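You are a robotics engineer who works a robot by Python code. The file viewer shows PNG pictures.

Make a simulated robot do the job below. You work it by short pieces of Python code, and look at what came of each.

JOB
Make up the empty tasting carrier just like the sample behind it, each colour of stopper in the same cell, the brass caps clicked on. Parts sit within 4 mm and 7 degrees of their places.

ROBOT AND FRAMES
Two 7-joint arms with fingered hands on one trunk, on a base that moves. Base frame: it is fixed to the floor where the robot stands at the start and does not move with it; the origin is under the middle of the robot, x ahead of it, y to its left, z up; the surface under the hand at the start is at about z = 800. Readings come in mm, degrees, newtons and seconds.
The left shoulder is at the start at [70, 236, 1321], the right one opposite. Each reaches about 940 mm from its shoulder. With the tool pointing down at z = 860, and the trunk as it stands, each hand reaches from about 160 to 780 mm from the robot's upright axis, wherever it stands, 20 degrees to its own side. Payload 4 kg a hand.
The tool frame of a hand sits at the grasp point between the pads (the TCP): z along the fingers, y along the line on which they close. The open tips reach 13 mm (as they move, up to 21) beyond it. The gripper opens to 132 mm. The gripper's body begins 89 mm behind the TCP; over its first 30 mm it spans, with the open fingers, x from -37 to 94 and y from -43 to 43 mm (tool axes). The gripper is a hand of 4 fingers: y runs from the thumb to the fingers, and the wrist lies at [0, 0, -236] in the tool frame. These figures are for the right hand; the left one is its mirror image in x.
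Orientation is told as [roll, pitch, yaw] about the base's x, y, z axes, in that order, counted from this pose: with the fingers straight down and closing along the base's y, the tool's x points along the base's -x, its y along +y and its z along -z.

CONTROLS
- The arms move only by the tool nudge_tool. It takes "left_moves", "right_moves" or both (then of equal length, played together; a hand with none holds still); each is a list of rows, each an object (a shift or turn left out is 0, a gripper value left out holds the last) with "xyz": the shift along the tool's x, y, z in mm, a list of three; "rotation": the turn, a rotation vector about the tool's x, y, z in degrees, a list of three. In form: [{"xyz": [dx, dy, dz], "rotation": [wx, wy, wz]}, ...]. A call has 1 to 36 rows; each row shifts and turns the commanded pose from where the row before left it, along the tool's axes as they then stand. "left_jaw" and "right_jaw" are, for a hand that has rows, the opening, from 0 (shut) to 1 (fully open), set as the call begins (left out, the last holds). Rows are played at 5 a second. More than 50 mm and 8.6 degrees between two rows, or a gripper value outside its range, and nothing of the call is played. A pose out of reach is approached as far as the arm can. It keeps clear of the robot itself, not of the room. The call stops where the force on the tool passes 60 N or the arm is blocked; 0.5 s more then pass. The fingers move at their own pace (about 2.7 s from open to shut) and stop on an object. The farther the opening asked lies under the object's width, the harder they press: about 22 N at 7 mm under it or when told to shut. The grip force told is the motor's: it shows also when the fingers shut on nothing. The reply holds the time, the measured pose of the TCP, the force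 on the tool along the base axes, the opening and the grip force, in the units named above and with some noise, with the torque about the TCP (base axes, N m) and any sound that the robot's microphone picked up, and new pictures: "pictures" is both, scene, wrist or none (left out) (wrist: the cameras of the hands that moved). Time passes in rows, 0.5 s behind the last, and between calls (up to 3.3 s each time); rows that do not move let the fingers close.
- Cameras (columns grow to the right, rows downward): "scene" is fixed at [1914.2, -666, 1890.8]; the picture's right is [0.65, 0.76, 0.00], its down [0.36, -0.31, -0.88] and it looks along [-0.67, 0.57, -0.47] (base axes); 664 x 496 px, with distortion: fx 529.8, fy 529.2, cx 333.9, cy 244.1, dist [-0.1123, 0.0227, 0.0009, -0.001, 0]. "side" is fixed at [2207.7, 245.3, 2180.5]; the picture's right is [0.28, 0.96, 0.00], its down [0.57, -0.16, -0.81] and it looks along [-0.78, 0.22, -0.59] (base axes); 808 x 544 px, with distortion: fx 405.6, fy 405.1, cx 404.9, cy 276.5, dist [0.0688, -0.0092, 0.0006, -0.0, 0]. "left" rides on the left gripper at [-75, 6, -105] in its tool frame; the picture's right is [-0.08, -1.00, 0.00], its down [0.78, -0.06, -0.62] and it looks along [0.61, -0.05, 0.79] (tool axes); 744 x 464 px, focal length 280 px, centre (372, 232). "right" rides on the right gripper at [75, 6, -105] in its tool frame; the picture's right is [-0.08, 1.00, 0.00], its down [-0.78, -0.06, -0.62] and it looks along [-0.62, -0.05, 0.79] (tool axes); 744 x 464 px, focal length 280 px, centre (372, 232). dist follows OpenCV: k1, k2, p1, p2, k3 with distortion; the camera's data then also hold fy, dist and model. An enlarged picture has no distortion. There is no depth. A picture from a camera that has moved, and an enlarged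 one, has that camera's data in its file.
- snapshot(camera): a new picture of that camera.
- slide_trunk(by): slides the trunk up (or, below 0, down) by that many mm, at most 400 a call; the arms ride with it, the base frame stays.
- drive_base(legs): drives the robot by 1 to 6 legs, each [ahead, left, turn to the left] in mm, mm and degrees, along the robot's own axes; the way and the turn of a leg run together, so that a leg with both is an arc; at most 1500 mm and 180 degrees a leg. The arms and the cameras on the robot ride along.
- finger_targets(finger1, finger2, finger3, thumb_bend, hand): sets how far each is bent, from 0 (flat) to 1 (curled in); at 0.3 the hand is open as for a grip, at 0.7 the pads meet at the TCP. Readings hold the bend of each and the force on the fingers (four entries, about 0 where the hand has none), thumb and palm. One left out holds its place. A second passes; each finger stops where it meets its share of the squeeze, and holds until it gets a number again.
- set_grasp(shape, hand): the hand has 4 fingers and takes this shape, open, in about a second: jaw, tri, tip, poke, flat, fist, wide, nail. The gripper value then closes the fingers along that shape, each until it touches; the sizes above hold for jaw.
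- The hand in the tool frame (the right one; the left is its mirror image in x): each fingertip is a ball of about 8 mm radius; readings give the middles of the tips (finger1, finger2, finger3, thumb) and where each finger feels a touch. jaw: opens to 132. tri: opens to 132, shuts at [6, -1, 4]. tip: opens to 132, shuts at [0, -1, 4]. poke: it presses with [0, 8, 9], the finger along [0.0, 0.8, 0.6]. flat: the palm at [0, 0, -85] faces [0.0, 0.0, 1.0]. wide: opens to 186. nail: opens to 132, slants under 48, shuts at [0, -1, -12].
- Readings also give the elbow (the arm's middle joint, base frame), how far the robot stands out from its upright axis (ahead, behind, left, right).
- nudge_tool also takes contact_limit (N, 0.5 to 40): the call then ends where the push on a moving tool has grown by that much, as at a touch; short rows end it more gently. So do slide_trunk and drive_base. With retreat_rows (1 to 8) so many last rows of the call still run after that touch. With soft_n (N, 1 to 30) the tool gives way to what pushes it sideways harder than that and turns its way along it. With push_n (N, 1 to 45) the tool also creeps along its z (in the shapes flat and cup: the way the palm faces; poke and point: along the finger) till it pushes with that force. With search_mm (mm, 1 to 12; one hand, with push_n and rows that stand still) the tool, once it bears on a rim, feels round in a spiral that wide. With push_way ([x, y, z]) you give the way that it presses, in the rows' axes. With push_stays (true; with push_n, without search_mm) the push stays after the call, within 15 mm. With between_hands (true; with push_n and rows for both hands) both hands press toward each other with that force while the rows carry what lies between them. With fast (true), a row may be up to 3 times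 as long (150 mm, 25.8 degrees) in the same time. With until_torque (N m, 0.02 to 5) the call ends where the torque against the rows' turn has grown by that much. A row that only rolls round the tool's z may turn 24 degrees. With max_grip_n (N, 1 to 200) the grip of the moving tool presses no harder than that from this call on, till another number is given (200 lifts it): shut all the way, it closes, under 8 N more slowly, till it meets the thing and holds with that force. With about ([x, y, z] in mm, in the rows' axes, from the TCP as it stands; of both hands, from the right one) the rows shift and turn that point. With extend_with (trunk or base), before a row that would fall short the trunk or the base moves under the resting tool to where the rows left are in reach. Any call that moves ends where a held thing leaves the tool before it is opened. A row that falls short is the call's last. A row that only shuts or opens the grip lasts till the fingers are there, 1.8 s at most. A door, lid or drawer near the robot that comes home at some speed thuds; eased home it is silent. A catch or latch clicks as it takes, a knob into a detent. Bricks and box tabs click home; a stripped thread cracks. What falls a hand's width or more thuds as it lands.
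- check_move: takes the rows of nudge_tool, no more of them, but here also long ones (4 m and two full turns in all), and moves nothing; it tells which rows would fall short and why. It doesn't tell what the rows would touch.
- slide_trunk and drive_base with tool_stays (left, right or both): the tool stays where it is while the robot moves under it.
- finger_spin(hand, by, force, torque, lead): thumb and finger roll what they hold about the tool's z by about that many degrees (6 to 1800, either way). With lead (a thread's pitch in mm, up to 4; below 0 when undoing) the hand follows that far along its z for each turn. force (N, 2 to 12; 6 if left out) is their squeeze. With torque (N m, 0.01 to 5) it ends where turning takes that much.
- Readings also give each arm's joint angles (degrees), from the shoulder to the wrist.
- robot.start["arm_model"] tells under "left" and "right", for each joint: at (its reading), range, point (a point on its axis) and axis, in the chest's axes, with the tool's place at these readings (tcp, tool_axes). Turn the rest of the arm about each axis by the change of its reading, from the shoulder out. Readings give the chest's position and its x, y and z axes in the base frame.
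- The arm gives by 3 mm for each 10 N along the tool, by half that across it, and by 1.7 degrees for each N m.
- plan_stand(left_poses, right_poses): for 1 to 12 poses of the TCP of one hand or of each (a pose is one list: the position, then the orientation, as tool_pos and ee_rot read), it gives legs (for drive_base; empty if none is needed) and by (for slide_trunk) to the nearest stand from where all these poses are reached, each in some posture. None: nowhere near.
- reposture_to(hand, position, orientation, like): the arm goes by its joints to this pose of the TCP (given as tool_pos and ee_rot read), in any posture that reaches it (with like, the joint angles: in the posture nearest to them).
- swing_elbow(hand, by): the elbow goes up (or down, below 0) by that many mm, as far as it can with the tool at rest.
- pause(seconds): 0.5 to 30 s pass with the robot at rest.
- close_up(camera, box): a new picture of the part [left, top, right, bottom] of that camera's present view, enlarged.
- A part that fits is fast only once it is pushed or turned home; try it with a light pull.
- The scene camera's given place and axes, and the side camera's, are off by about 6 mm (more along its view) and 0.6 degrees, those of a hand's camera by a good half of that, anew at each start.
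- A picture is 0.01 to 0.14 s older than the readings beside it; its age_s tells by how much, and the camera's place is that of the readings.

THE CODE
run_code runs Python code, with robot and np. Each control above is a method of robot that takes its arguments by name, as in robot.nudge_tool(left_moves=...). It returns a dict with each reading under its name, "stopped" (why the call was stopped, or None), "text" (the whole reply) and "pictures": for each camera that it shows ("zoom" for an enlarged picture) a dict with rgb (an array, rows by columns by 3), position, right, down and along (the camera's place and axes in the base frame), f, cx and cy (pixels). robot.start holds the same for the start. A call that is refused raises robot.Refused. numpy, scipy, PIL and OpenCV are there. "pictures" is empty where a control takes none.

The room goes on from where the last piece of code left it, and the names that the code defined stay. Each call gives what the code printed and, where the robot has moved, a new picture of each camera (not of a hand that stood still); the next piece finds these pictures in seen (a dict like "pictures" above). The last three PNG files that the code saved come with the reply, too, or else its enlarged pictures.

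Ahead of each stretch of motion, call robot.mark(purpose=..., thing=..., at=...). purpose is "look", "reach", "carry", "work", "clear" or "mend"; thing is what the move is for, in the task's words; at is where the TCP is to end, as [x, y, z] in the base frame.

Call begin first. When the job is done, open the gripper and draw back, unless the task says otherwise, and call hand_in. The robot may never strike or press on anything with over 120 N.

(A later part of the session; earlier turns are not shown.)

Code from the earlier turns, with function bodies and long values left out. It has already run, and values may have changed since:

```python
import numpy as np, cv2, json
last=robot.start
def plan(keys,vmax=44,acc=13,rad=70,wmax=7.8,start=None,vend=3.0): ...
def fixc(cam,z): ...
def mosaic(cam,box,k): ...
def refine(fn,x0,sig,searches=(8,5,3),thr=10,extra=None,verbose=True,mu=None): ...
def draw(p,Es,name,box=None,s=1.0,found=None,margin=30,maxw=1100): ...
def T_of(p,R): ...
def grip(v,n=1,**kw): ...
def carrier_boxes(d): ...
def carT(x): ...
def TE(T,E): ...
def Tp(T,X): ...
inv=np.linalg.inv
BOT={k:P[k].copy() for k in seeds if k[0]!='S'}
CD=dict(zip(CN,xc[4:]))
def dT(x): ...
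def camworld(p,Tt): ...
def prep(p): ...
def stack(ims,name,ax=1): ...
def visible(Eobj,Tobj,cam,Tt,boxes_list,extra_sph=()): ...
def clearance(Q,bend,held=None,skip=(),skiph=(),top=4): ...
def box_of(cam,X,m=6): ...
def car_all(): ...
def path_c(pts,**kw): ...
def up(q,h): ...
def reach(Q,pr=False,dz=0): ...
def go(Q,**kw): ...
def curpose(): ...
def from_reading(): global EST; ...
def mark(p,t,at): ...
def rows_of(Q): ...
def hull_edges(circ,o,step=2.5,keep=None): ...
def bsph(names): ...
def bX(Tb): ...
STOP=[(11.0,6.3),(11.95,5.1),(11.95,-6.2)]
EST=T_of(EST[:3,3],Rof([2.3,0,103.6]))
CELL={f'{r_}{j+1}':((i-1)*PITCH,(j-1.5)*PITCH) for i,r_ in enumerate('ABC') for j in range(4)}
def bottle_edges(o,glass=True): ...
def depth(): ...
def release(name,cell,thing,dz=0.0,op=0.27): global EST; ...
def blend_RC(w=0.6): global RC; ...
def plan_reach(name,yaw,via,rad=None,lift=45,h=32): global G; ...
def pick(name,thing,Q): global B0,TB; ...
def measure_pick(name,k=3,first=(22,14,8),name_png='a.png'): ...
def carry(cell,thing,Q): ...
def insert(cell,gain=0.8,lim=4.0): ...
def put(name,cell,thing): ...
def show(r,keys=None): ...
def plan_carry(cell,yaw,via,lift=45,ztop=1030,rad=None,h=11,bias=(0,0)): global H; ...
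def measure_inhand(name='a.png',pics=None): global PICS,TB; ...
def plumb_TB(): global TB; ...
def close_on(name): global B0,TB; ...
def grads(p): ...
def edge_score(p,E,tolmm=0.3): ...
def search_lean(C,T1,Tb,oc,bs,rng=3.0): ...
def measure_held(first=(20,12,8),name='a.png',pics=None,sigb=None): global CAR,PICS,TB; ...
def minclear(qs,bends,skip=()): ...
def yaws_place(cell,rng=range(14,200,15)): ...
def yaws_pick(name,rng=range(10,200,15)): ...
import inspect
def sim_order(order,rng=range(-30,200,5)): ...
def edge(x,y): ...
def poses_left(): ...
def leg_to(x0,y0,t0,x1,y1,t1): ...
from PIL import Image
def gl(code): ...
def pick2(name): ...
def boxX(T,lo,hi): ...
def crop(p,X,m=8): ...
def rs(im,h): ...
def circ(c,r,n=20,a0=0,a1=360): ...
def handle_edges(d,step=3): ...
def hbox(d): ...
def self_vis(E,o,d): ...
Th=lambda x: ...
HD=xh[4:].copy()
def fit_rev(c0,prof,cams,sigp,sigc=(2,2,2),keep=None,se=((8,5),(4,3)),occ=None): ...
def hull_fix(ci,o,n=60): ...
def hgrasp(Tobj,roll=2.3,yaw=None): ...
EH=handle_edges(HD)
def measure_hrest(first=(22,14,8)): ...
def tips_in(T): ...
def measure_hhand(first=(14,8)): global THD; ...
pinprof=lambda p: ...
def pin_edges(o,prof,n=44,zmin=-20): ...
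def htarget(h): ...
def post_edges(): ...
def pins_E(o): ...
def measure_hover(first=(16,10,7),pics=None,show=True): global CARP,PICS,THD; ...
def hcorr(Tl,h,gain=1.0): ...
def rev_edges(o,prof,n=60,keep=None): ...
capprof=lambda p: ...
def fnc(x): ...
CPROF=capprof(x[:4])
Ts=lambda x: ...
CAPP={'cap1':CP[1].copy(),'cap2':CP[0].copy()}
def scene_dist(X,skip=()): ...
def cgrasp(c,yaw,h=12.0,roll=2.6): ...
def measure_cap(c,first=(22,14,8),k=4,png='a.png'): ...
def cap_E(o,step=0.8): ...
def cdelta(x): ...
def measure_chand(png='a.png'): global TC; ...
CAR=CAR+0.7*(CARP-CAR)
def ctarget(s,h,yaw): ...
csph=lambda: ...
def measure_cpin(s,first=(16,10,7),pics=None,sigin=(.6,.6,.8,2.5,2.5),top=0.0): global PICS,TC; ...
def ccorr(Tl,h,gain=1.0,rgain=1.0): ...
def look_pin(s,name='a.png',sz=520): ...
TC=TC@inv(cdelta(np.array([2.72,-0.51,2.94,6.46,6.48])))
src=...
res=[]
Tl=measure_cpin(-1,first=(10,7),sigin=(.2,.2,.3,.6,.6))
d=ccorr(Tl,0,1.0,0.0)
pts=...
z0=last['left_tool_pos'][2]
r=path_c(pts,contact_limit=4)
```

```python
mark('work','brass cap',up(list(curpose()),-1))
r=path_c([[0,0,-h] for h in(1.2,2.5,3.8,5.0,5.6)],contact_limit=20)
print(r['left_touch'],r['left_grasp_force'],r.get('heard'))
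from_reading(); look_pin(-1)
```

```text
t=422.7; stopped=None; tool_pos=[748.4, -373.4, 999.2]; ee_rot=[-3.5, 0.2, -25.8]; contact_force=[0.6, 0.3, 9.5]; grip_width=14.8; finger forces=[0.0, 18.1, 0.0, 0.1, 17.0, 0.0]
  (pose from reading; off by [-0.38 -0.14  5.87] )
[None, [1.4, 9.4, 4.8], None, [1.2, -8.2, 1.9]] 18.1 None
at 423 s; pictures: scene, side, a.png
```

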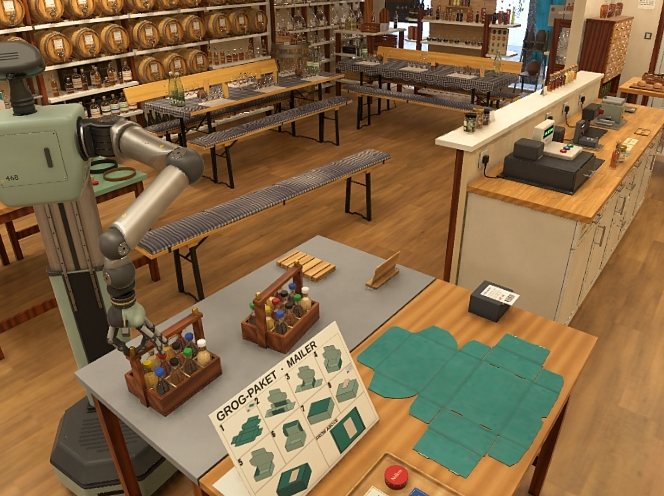

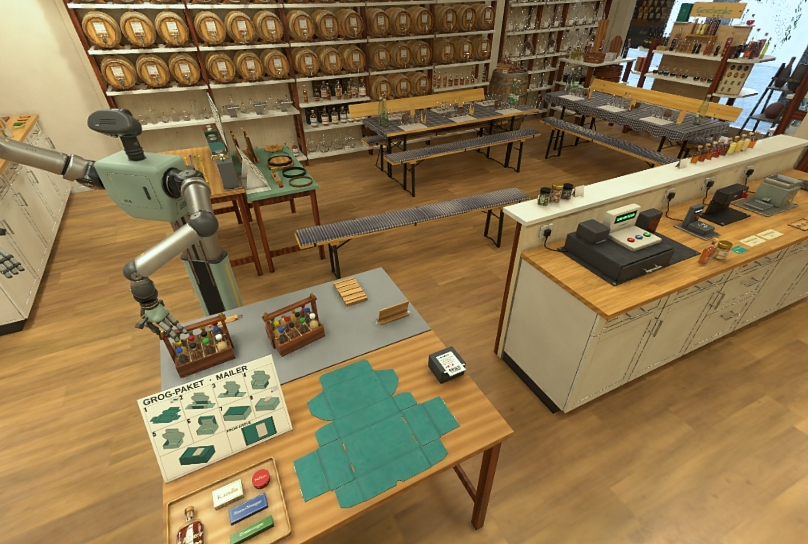

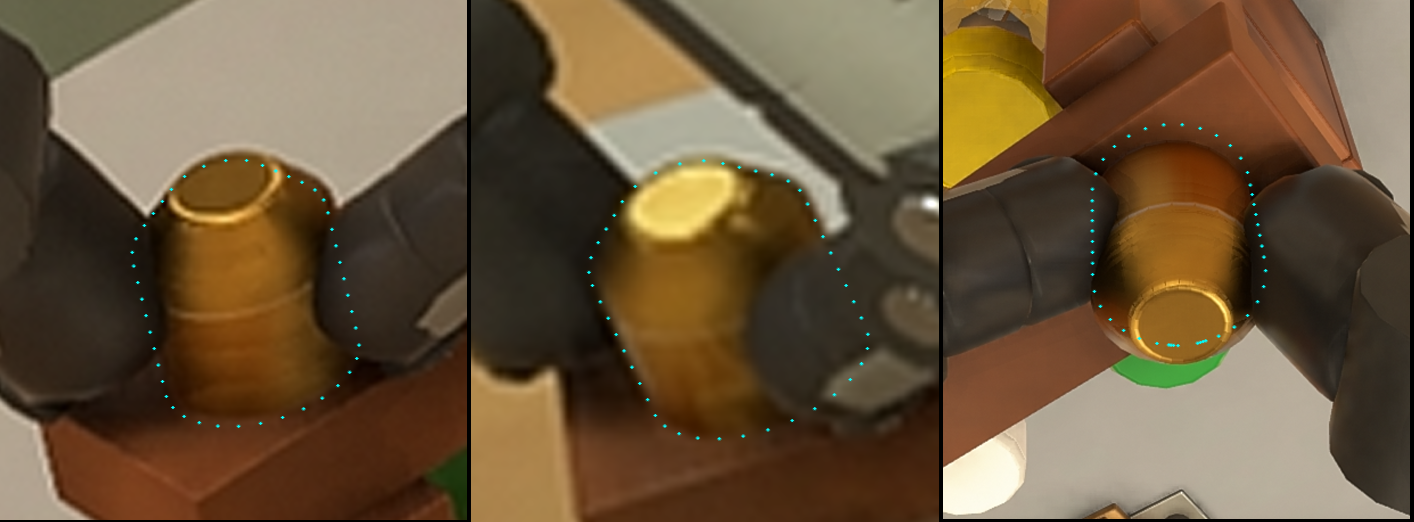

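```python
r=path_c([[0,0,-h] for h in(1.2,2.3,3.0)],contact_limit=14)
print(r['left_touch'],r['left_grasp_force'],r.get('heard'),r['left_torque'])
from_reading(); look_pin(-1)
```

```text
t=423.5; stopped=None; tool_pos=[749.3, -372.2, 998.3]; ee_rot=[-3.4, 0.2, -25.8]; contact_force=[0.6, 1.3, 17.4]; grip_width=15.4; finger forces=[0.1, 24.7, 0.0, 0.1, 18.5, 0.1]
  >> heard: snap
[None, [0.7, 8.7, 6.1], None, [2.9, -9.3, 2.1]] 18.1 snap [0.1, 0.0, 0.02]
at 424 s; pictures: scene, side, a.png
```

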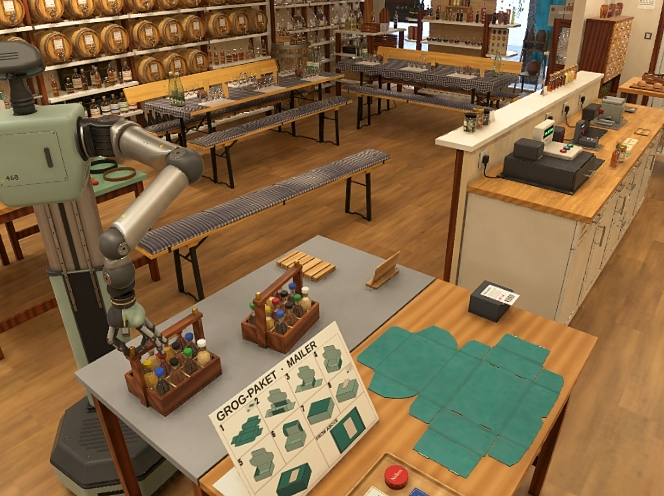

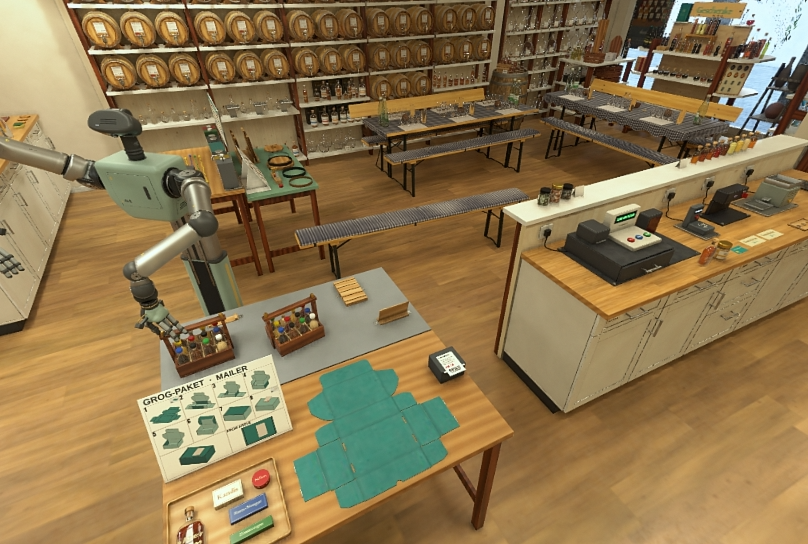

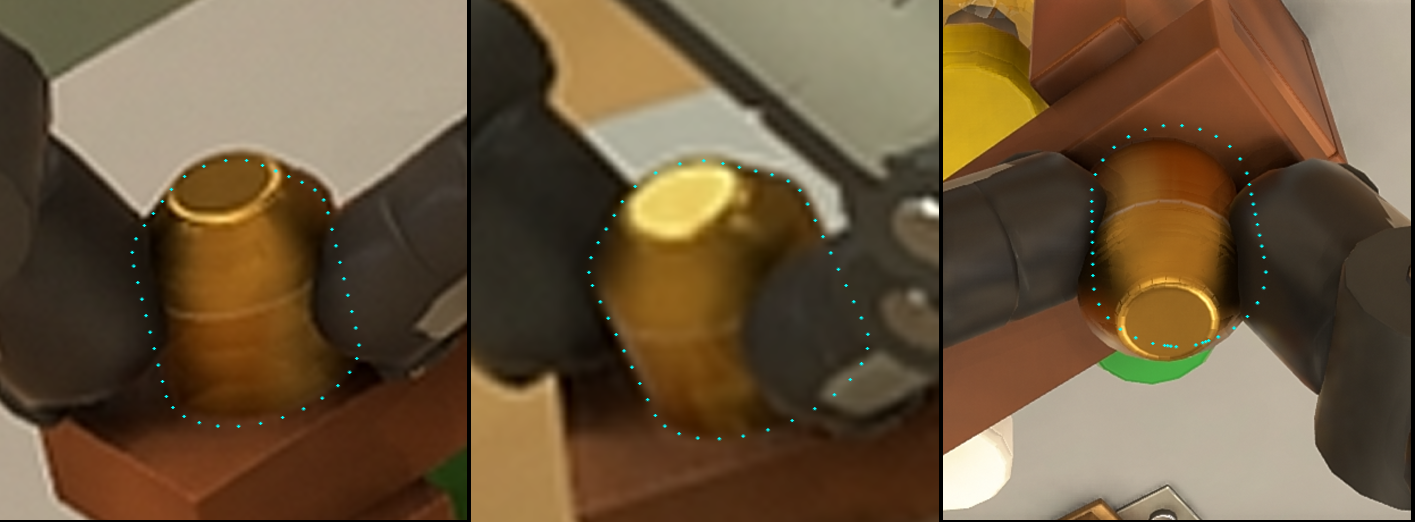

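```python
zp=last['left_tool_pos'][2]
r=path_c([[0,0,h] for h in(3.5,7.2,10.0,10.0,10.0)]); print(r.get('left_mean force'),r['left_tool_pos'][2]-zp,r.get('heard'))
from_reading(); look_pin(-1)
```

```text
t=424.6; stopped=None; tool_pos=[749.2, -372.3, 1000.4]; ee_rot=[-3.5, 0.3, -25.9]; contact_force=[1.2, -2.9, -2.6]; grip_width=14.5; finger forces=[0.0, 14.6, 0.0, 0.0, 15.9, 0.0]
  (pose from reading; off by [-0.1 -0.1 -7.9] )
[1.06, -2.24, -1.39] 2.1000000000000227 None
at 425 s; pictures: scene, side, a.png
```

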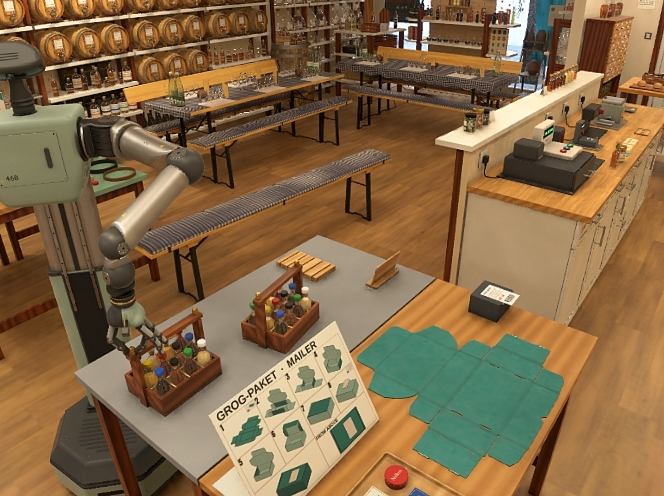

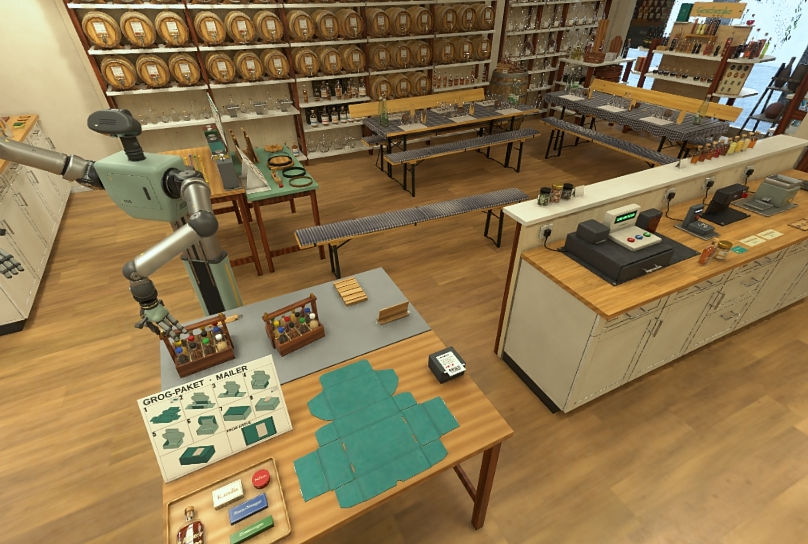

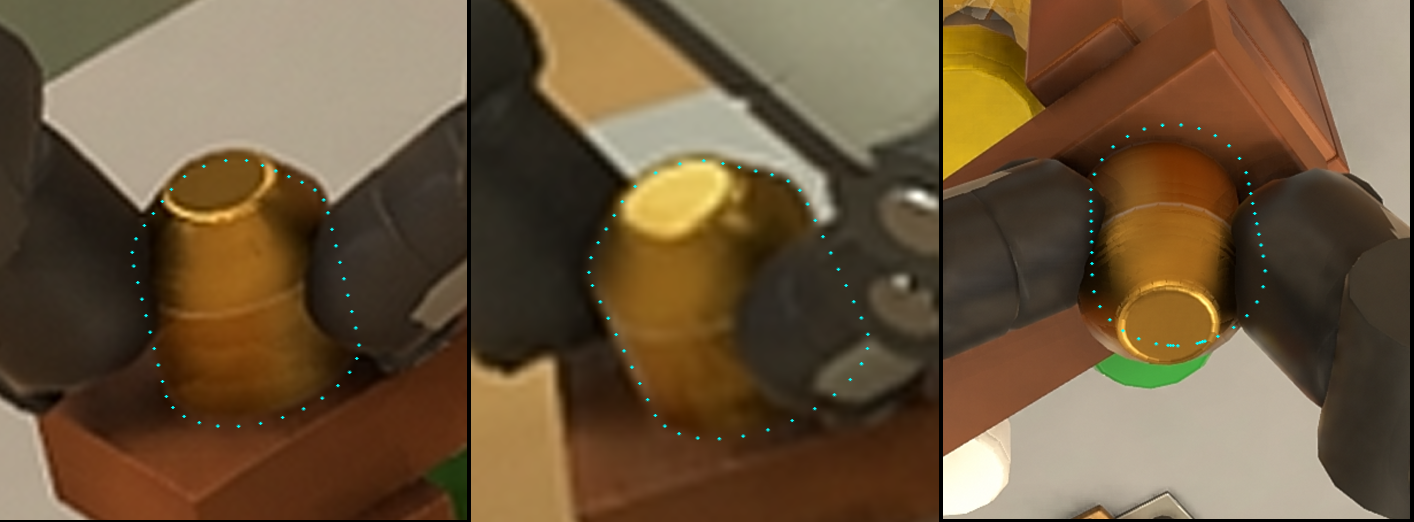

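```python
CAPP['capR']=Tp(carT(CAR),[0,-110.1,119.2]); RC=EST[:3,:3].copy(); c0=curpose()
END=[640,-420,1085,0,0,-20]
mk=lambda c0:plan([up(list(c0),55),END],rad=[30],acc=9,vmax=36)
Q=mk(c0); print(len(Q)); reach(Q); clearance(Q[2:],[0.03,.5,0.03,.5],top=4); clearance(Q[4:],[0.03,.3,0.03,.3],top=4)
t_=robot.check_move(left_moves=rows_of(Q))['text']; assert 'every row is in reach' in t_, t_
mark('clear','brass cap',END); r=grip(0.25); from_reading()
r=go(mk(curpose()),left_jaw=1.0); print(r.get('heard'))
```

```text
11
joint margins [21, 21, 21, 21, 21, 20, 20, 20, 20, 21]
clear: [(('hand', 'bar'), (25.9, 0.0)), (('hand', 'capR'), (26.9, 0.0)), (('hand', 'posts'), (33.5, 0.0)), (('hand', 'blue2'), (75.6, 0.0))]
clear: [(('hand', 'bar'), (57.8, 0.0)), (('hand', 'capR'), (58.3, 1.25)), (('hand', 'posts'), (67.7, 0.75)), (('hand', 'blue2'), (107.4, 0.0))]
t=426.3; stopped=None; tool_pos=[748.6, -372.1, 1001.8]; ee_rot=[-3.5, 0.3, -25.8]; contact_force=[-0.5, -0.1, 0.0]; grip_width=34.2; finger forces=[0.0, 0.1, 0.1, 0.0, 0.0, 0.1]
t=429.0; stopped=None; tool_pos=[639.9, -421.3, 1087.3]; ee_rot=[-0.3, 0.4, -20.5]; contact_force=[-0.5, -0.4, -0.5]; grip_width=132.0; finger forces=[0.0, 0.0, 0.0, 0.0, 0.0, 0.0]
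None
at 429 s; pictures: scene, left, side
```

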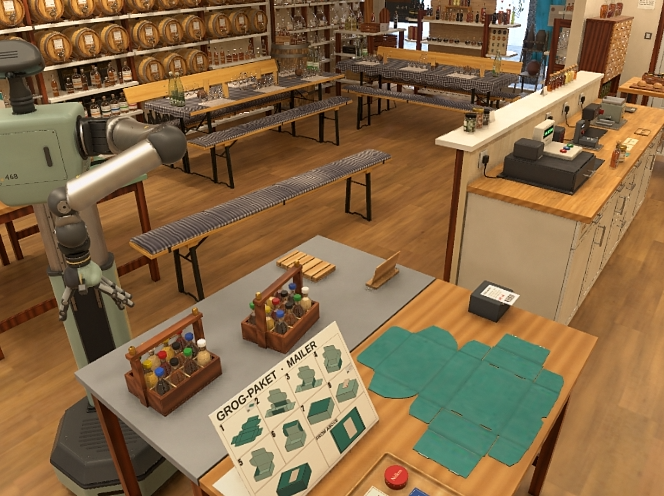

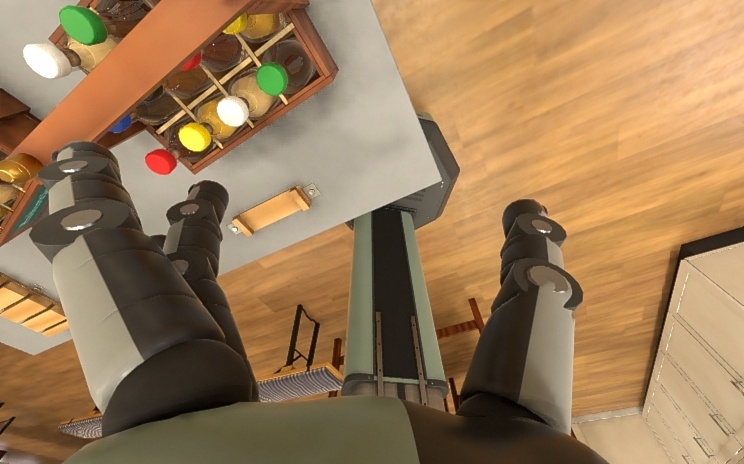

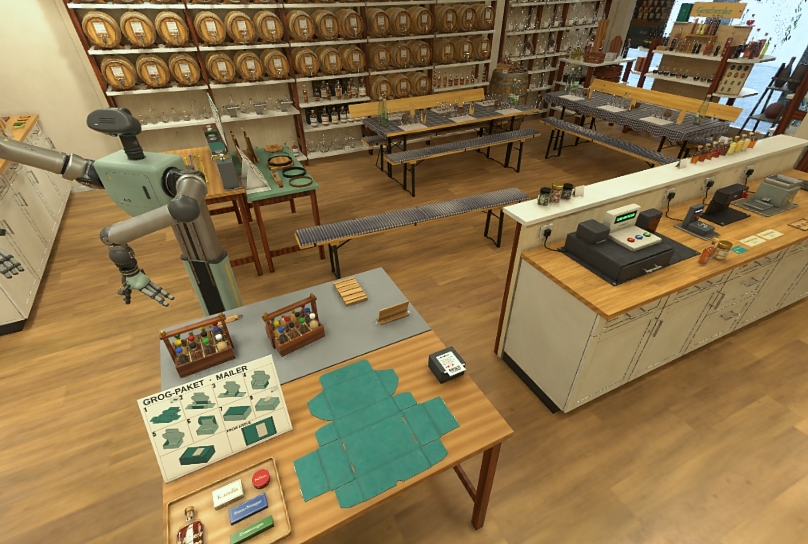

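```python
Tc=carT(CAR); Xc=boxX(Tc,(-84,-128,-65),(84,128,145))
cs=[prep(fixc(cm,mosaic(cm,box_of(cm,Xc),6))) for cm in('scene','side')]
stack([rs(crop(c_,Xc),760) for c_ in cs],'a.png')
Tb=Tc@T_of(np.array([0,0,CD['pz']+HD[2]]),np.eye(3)); oc=[(Tc,np.r_[carrier_boxes(CD)]),(Tb,hbox(HD))]
# carrier, handle, caps
Ec=car_all(); bs=bsph(list(BOT)); V=[visible(Ec,Tc,c_,EST,oc,bs) for c_ in cs]
xc=refine(lambda x:[(c_,TE(carT(CAR+x),Ec[v])) for c_,v in zip(cs,V)],np.zeros(4),[1,1,.3,.5],searches=(6,4,3),thr=6); print('carrier shift',xc); Tc=carT(CAR+xc)
caps=[np.r_[Tp(Tb,[0,s*110.1,z]),10] for s in(-1,1) for z in(5,14)]
V=[visible(EH,Tb,c_,EST,[(Tb,hbox(HD))],caps) for c_ in cs]
xs=refine(lambda x:[(c_,TE(Tb@dT(x),EH[v])) for c_,v in zip(cs,V)],np.zeros(6),[2,2,2,.5,1,1],searches=(8,5,3),thr=6); print('handle',xs)
for s in(-1,1):
    c=Tp(Tb,[0,s*110.1,0]); x=refine(lambda x:[(c_,TE(T_of(c+x,np.eye(3)),rev_edges(c_['position']-c,CPROF))) for c_ in cs],np.zeros(3),[2,2,2],searches=(8,5,3),thr=5,verbose=False)
    print('cap',s,'in carrier',Tp(inv(Tc),c+x),'over handle',Tp(inv(Tb@dT(xs)),c+x)[2].round(2))
lf=prep(mosaic('left',[0,0,400,220],3)); cl_=camworld(lf,EST); Es=[[],[],[]]; SP={}
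for n,c in BOT.items():
    cell=min(CELL,key=lambda k:np.linalg.norm(Tp(inv(Tc),c)[:2]-CELL[k])); T=T_of(c,np.eye(3)); oth=bsph([k for k in BOT if k!=n]); x=np.zeros(3)
    oth=[o_ for i,o_ in enumerate(oth) if i%6==0]
    for se in[(16,11,7),(5,3)]:
        T=T_of(c+x,np.eye(3)); EE=[]
        for c_ in cs:
            e=hull_edges(STOP,c_['position']-c-x,1.0); EE.append(e[visible(e,T,c_,EST,oc,oth+caps)])
        x=refine(lambda x:[(c_,TE(T_of(c+x,np.eye(3)),e)) for c_,e in zip(cs,EE) if len(e)>5],x,[3,3,.4],searches=se,mu=np.zeros(3),thr=8,verbose=False)
    for i,e in enumerate(EE): Es[i].append(TE(T_of(c+x,np.eye(3)),e[::2]))
    d=Tp(inv(Tc),c+x)-np.r_[CELL[cell],58.9]; SP[cell]=(n,d.round(1),round(float(np.hypot(*d[:2])),1),[len(e) for e in EE])
for k in sorted(SP): print(k,SP[k])
stack([draw(c_,E,None,maxw=800) for c_,E in zip(cs,Es)],'b.png'); Image.fromarray(lf['rgb']).save('c.png')
```

```text
n,med|r|: [(272, 0.29), (365, 0.27)]
carrier shift [-0.26 -0.14 -0.06 -0.01]
n,med|r|: [(224, 0.15), (229, 0.2)]
handle [-0.94 -0.02  0.41 -0.1   0.4   0.07]
cap -1 in carrier [   0.33 -110.04  120.1 ] over handle 0.59
cap 1 in carrier [  0.46 110.07 119.98] over handle 0.87
A1 ('green1', array([-0.3,  0.9, -0.1]), 0.9, [16, 46])
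A2 ('white2', array([-2. , -0. ,  0.2]), 2.0, [29, 43])
A3 ('yellow1', array([-0.6, -0.8,  0.3]), 1.0, [33, 45])
A4 ('red1', array([-0.7, -0.1,  0.1]), 0.7, [32, 45])
B1 ('yellow2', array([-0.5, -0.6,  0.2]), 0.8, [99, 99])
B2 ('red2', array([ 0.8, -0.2,  0.2]), 0.8, [99, 99])
B3 ('black2', array([ 1.4, -1. ,  0.4]), 1.8, [99, 99])
B4 ('blue1', array([-0.7, -1.1,  0.1]), 1.3, [99, 99])
C1 ('blue2', array([ 1.4, -0.1,  0.2]), 1.4, [99, 99])
C2 ('black1', array([1.2, 0.4, 0.2]), 1.2, [99, 99])
C3 ('green2', array([-0.1,  0.3,  0.4]), 0.4, [99, 99])
C4 ('white1', array([1.3, 0. , 0.1]), 1.3, [99, 99])
at 429 s; pictures: a.png, b.png, c.png
```

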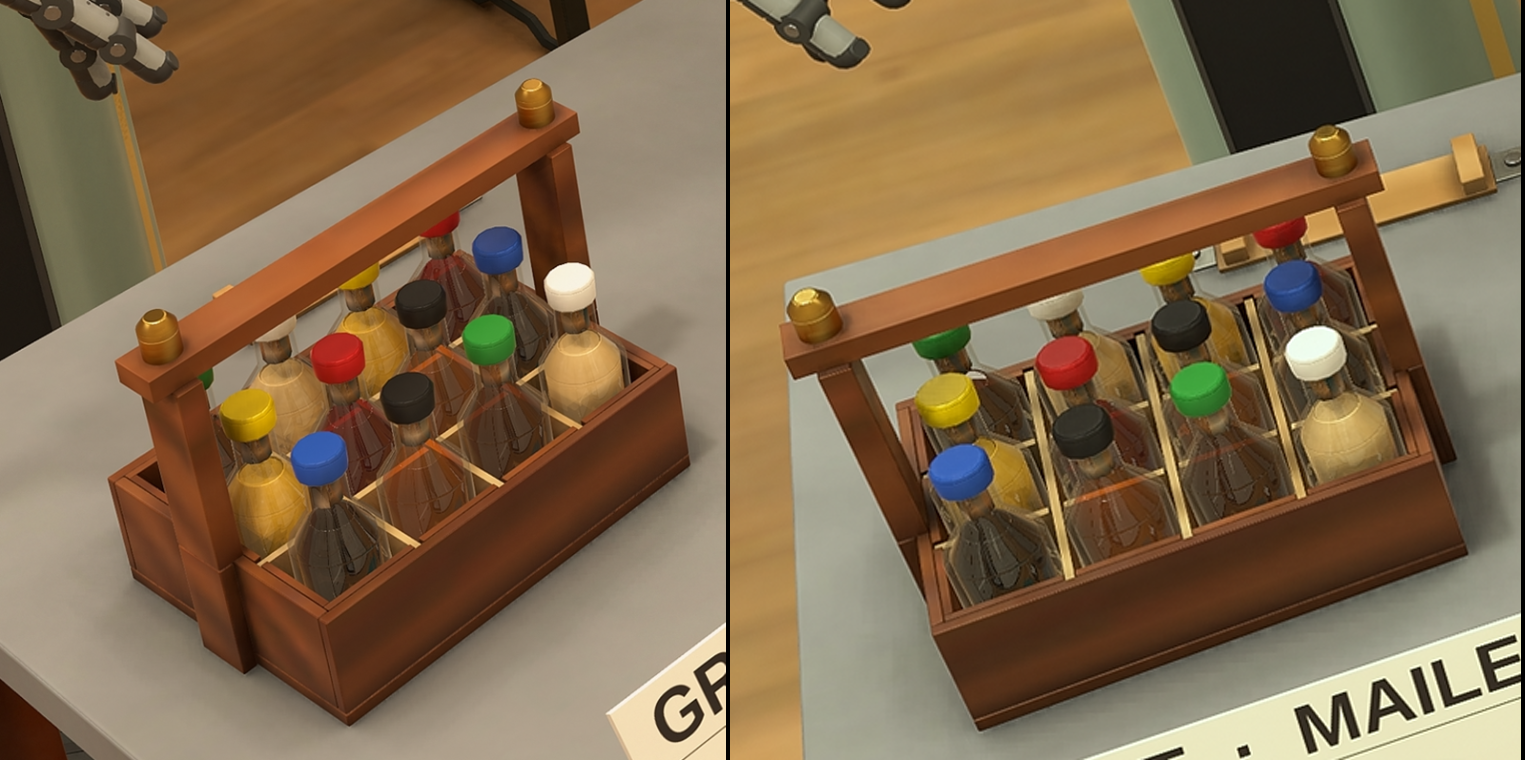

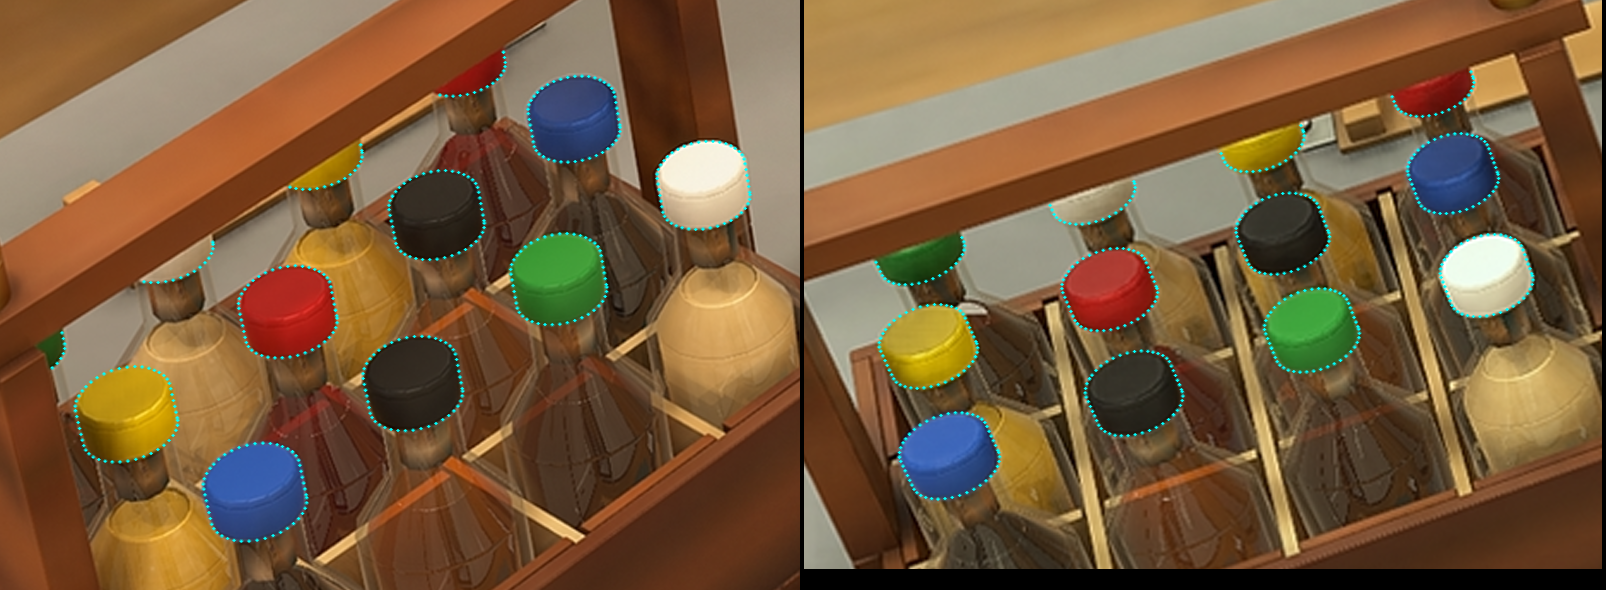

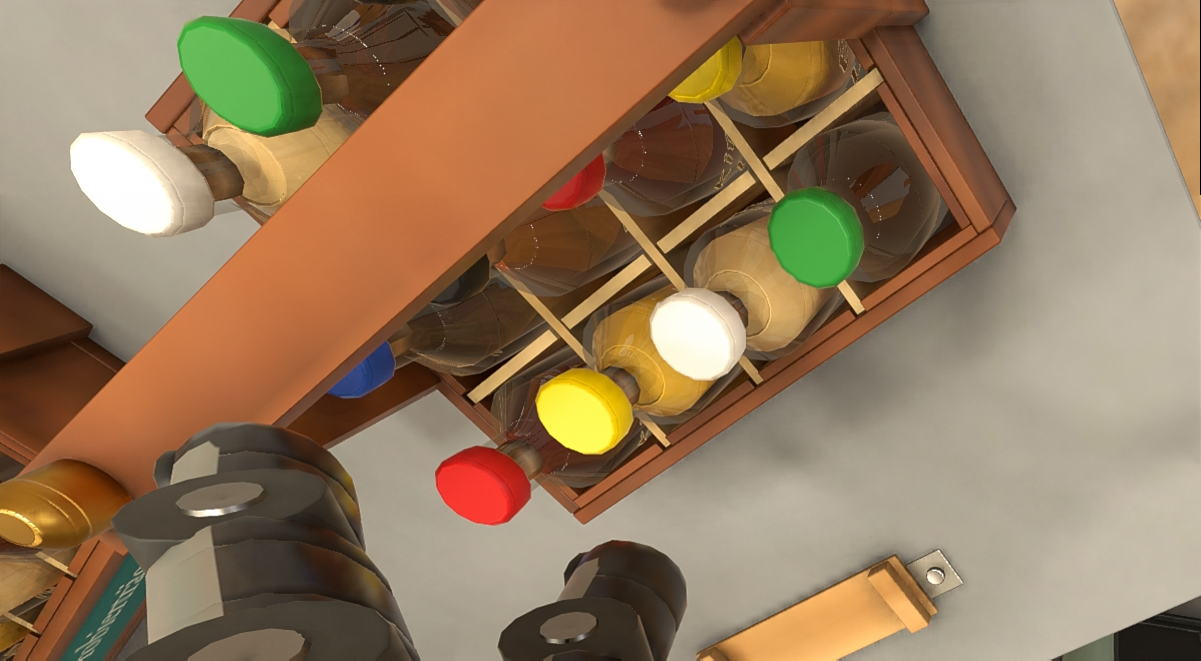

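Request:
hand_in()

```text
Handed in.
```

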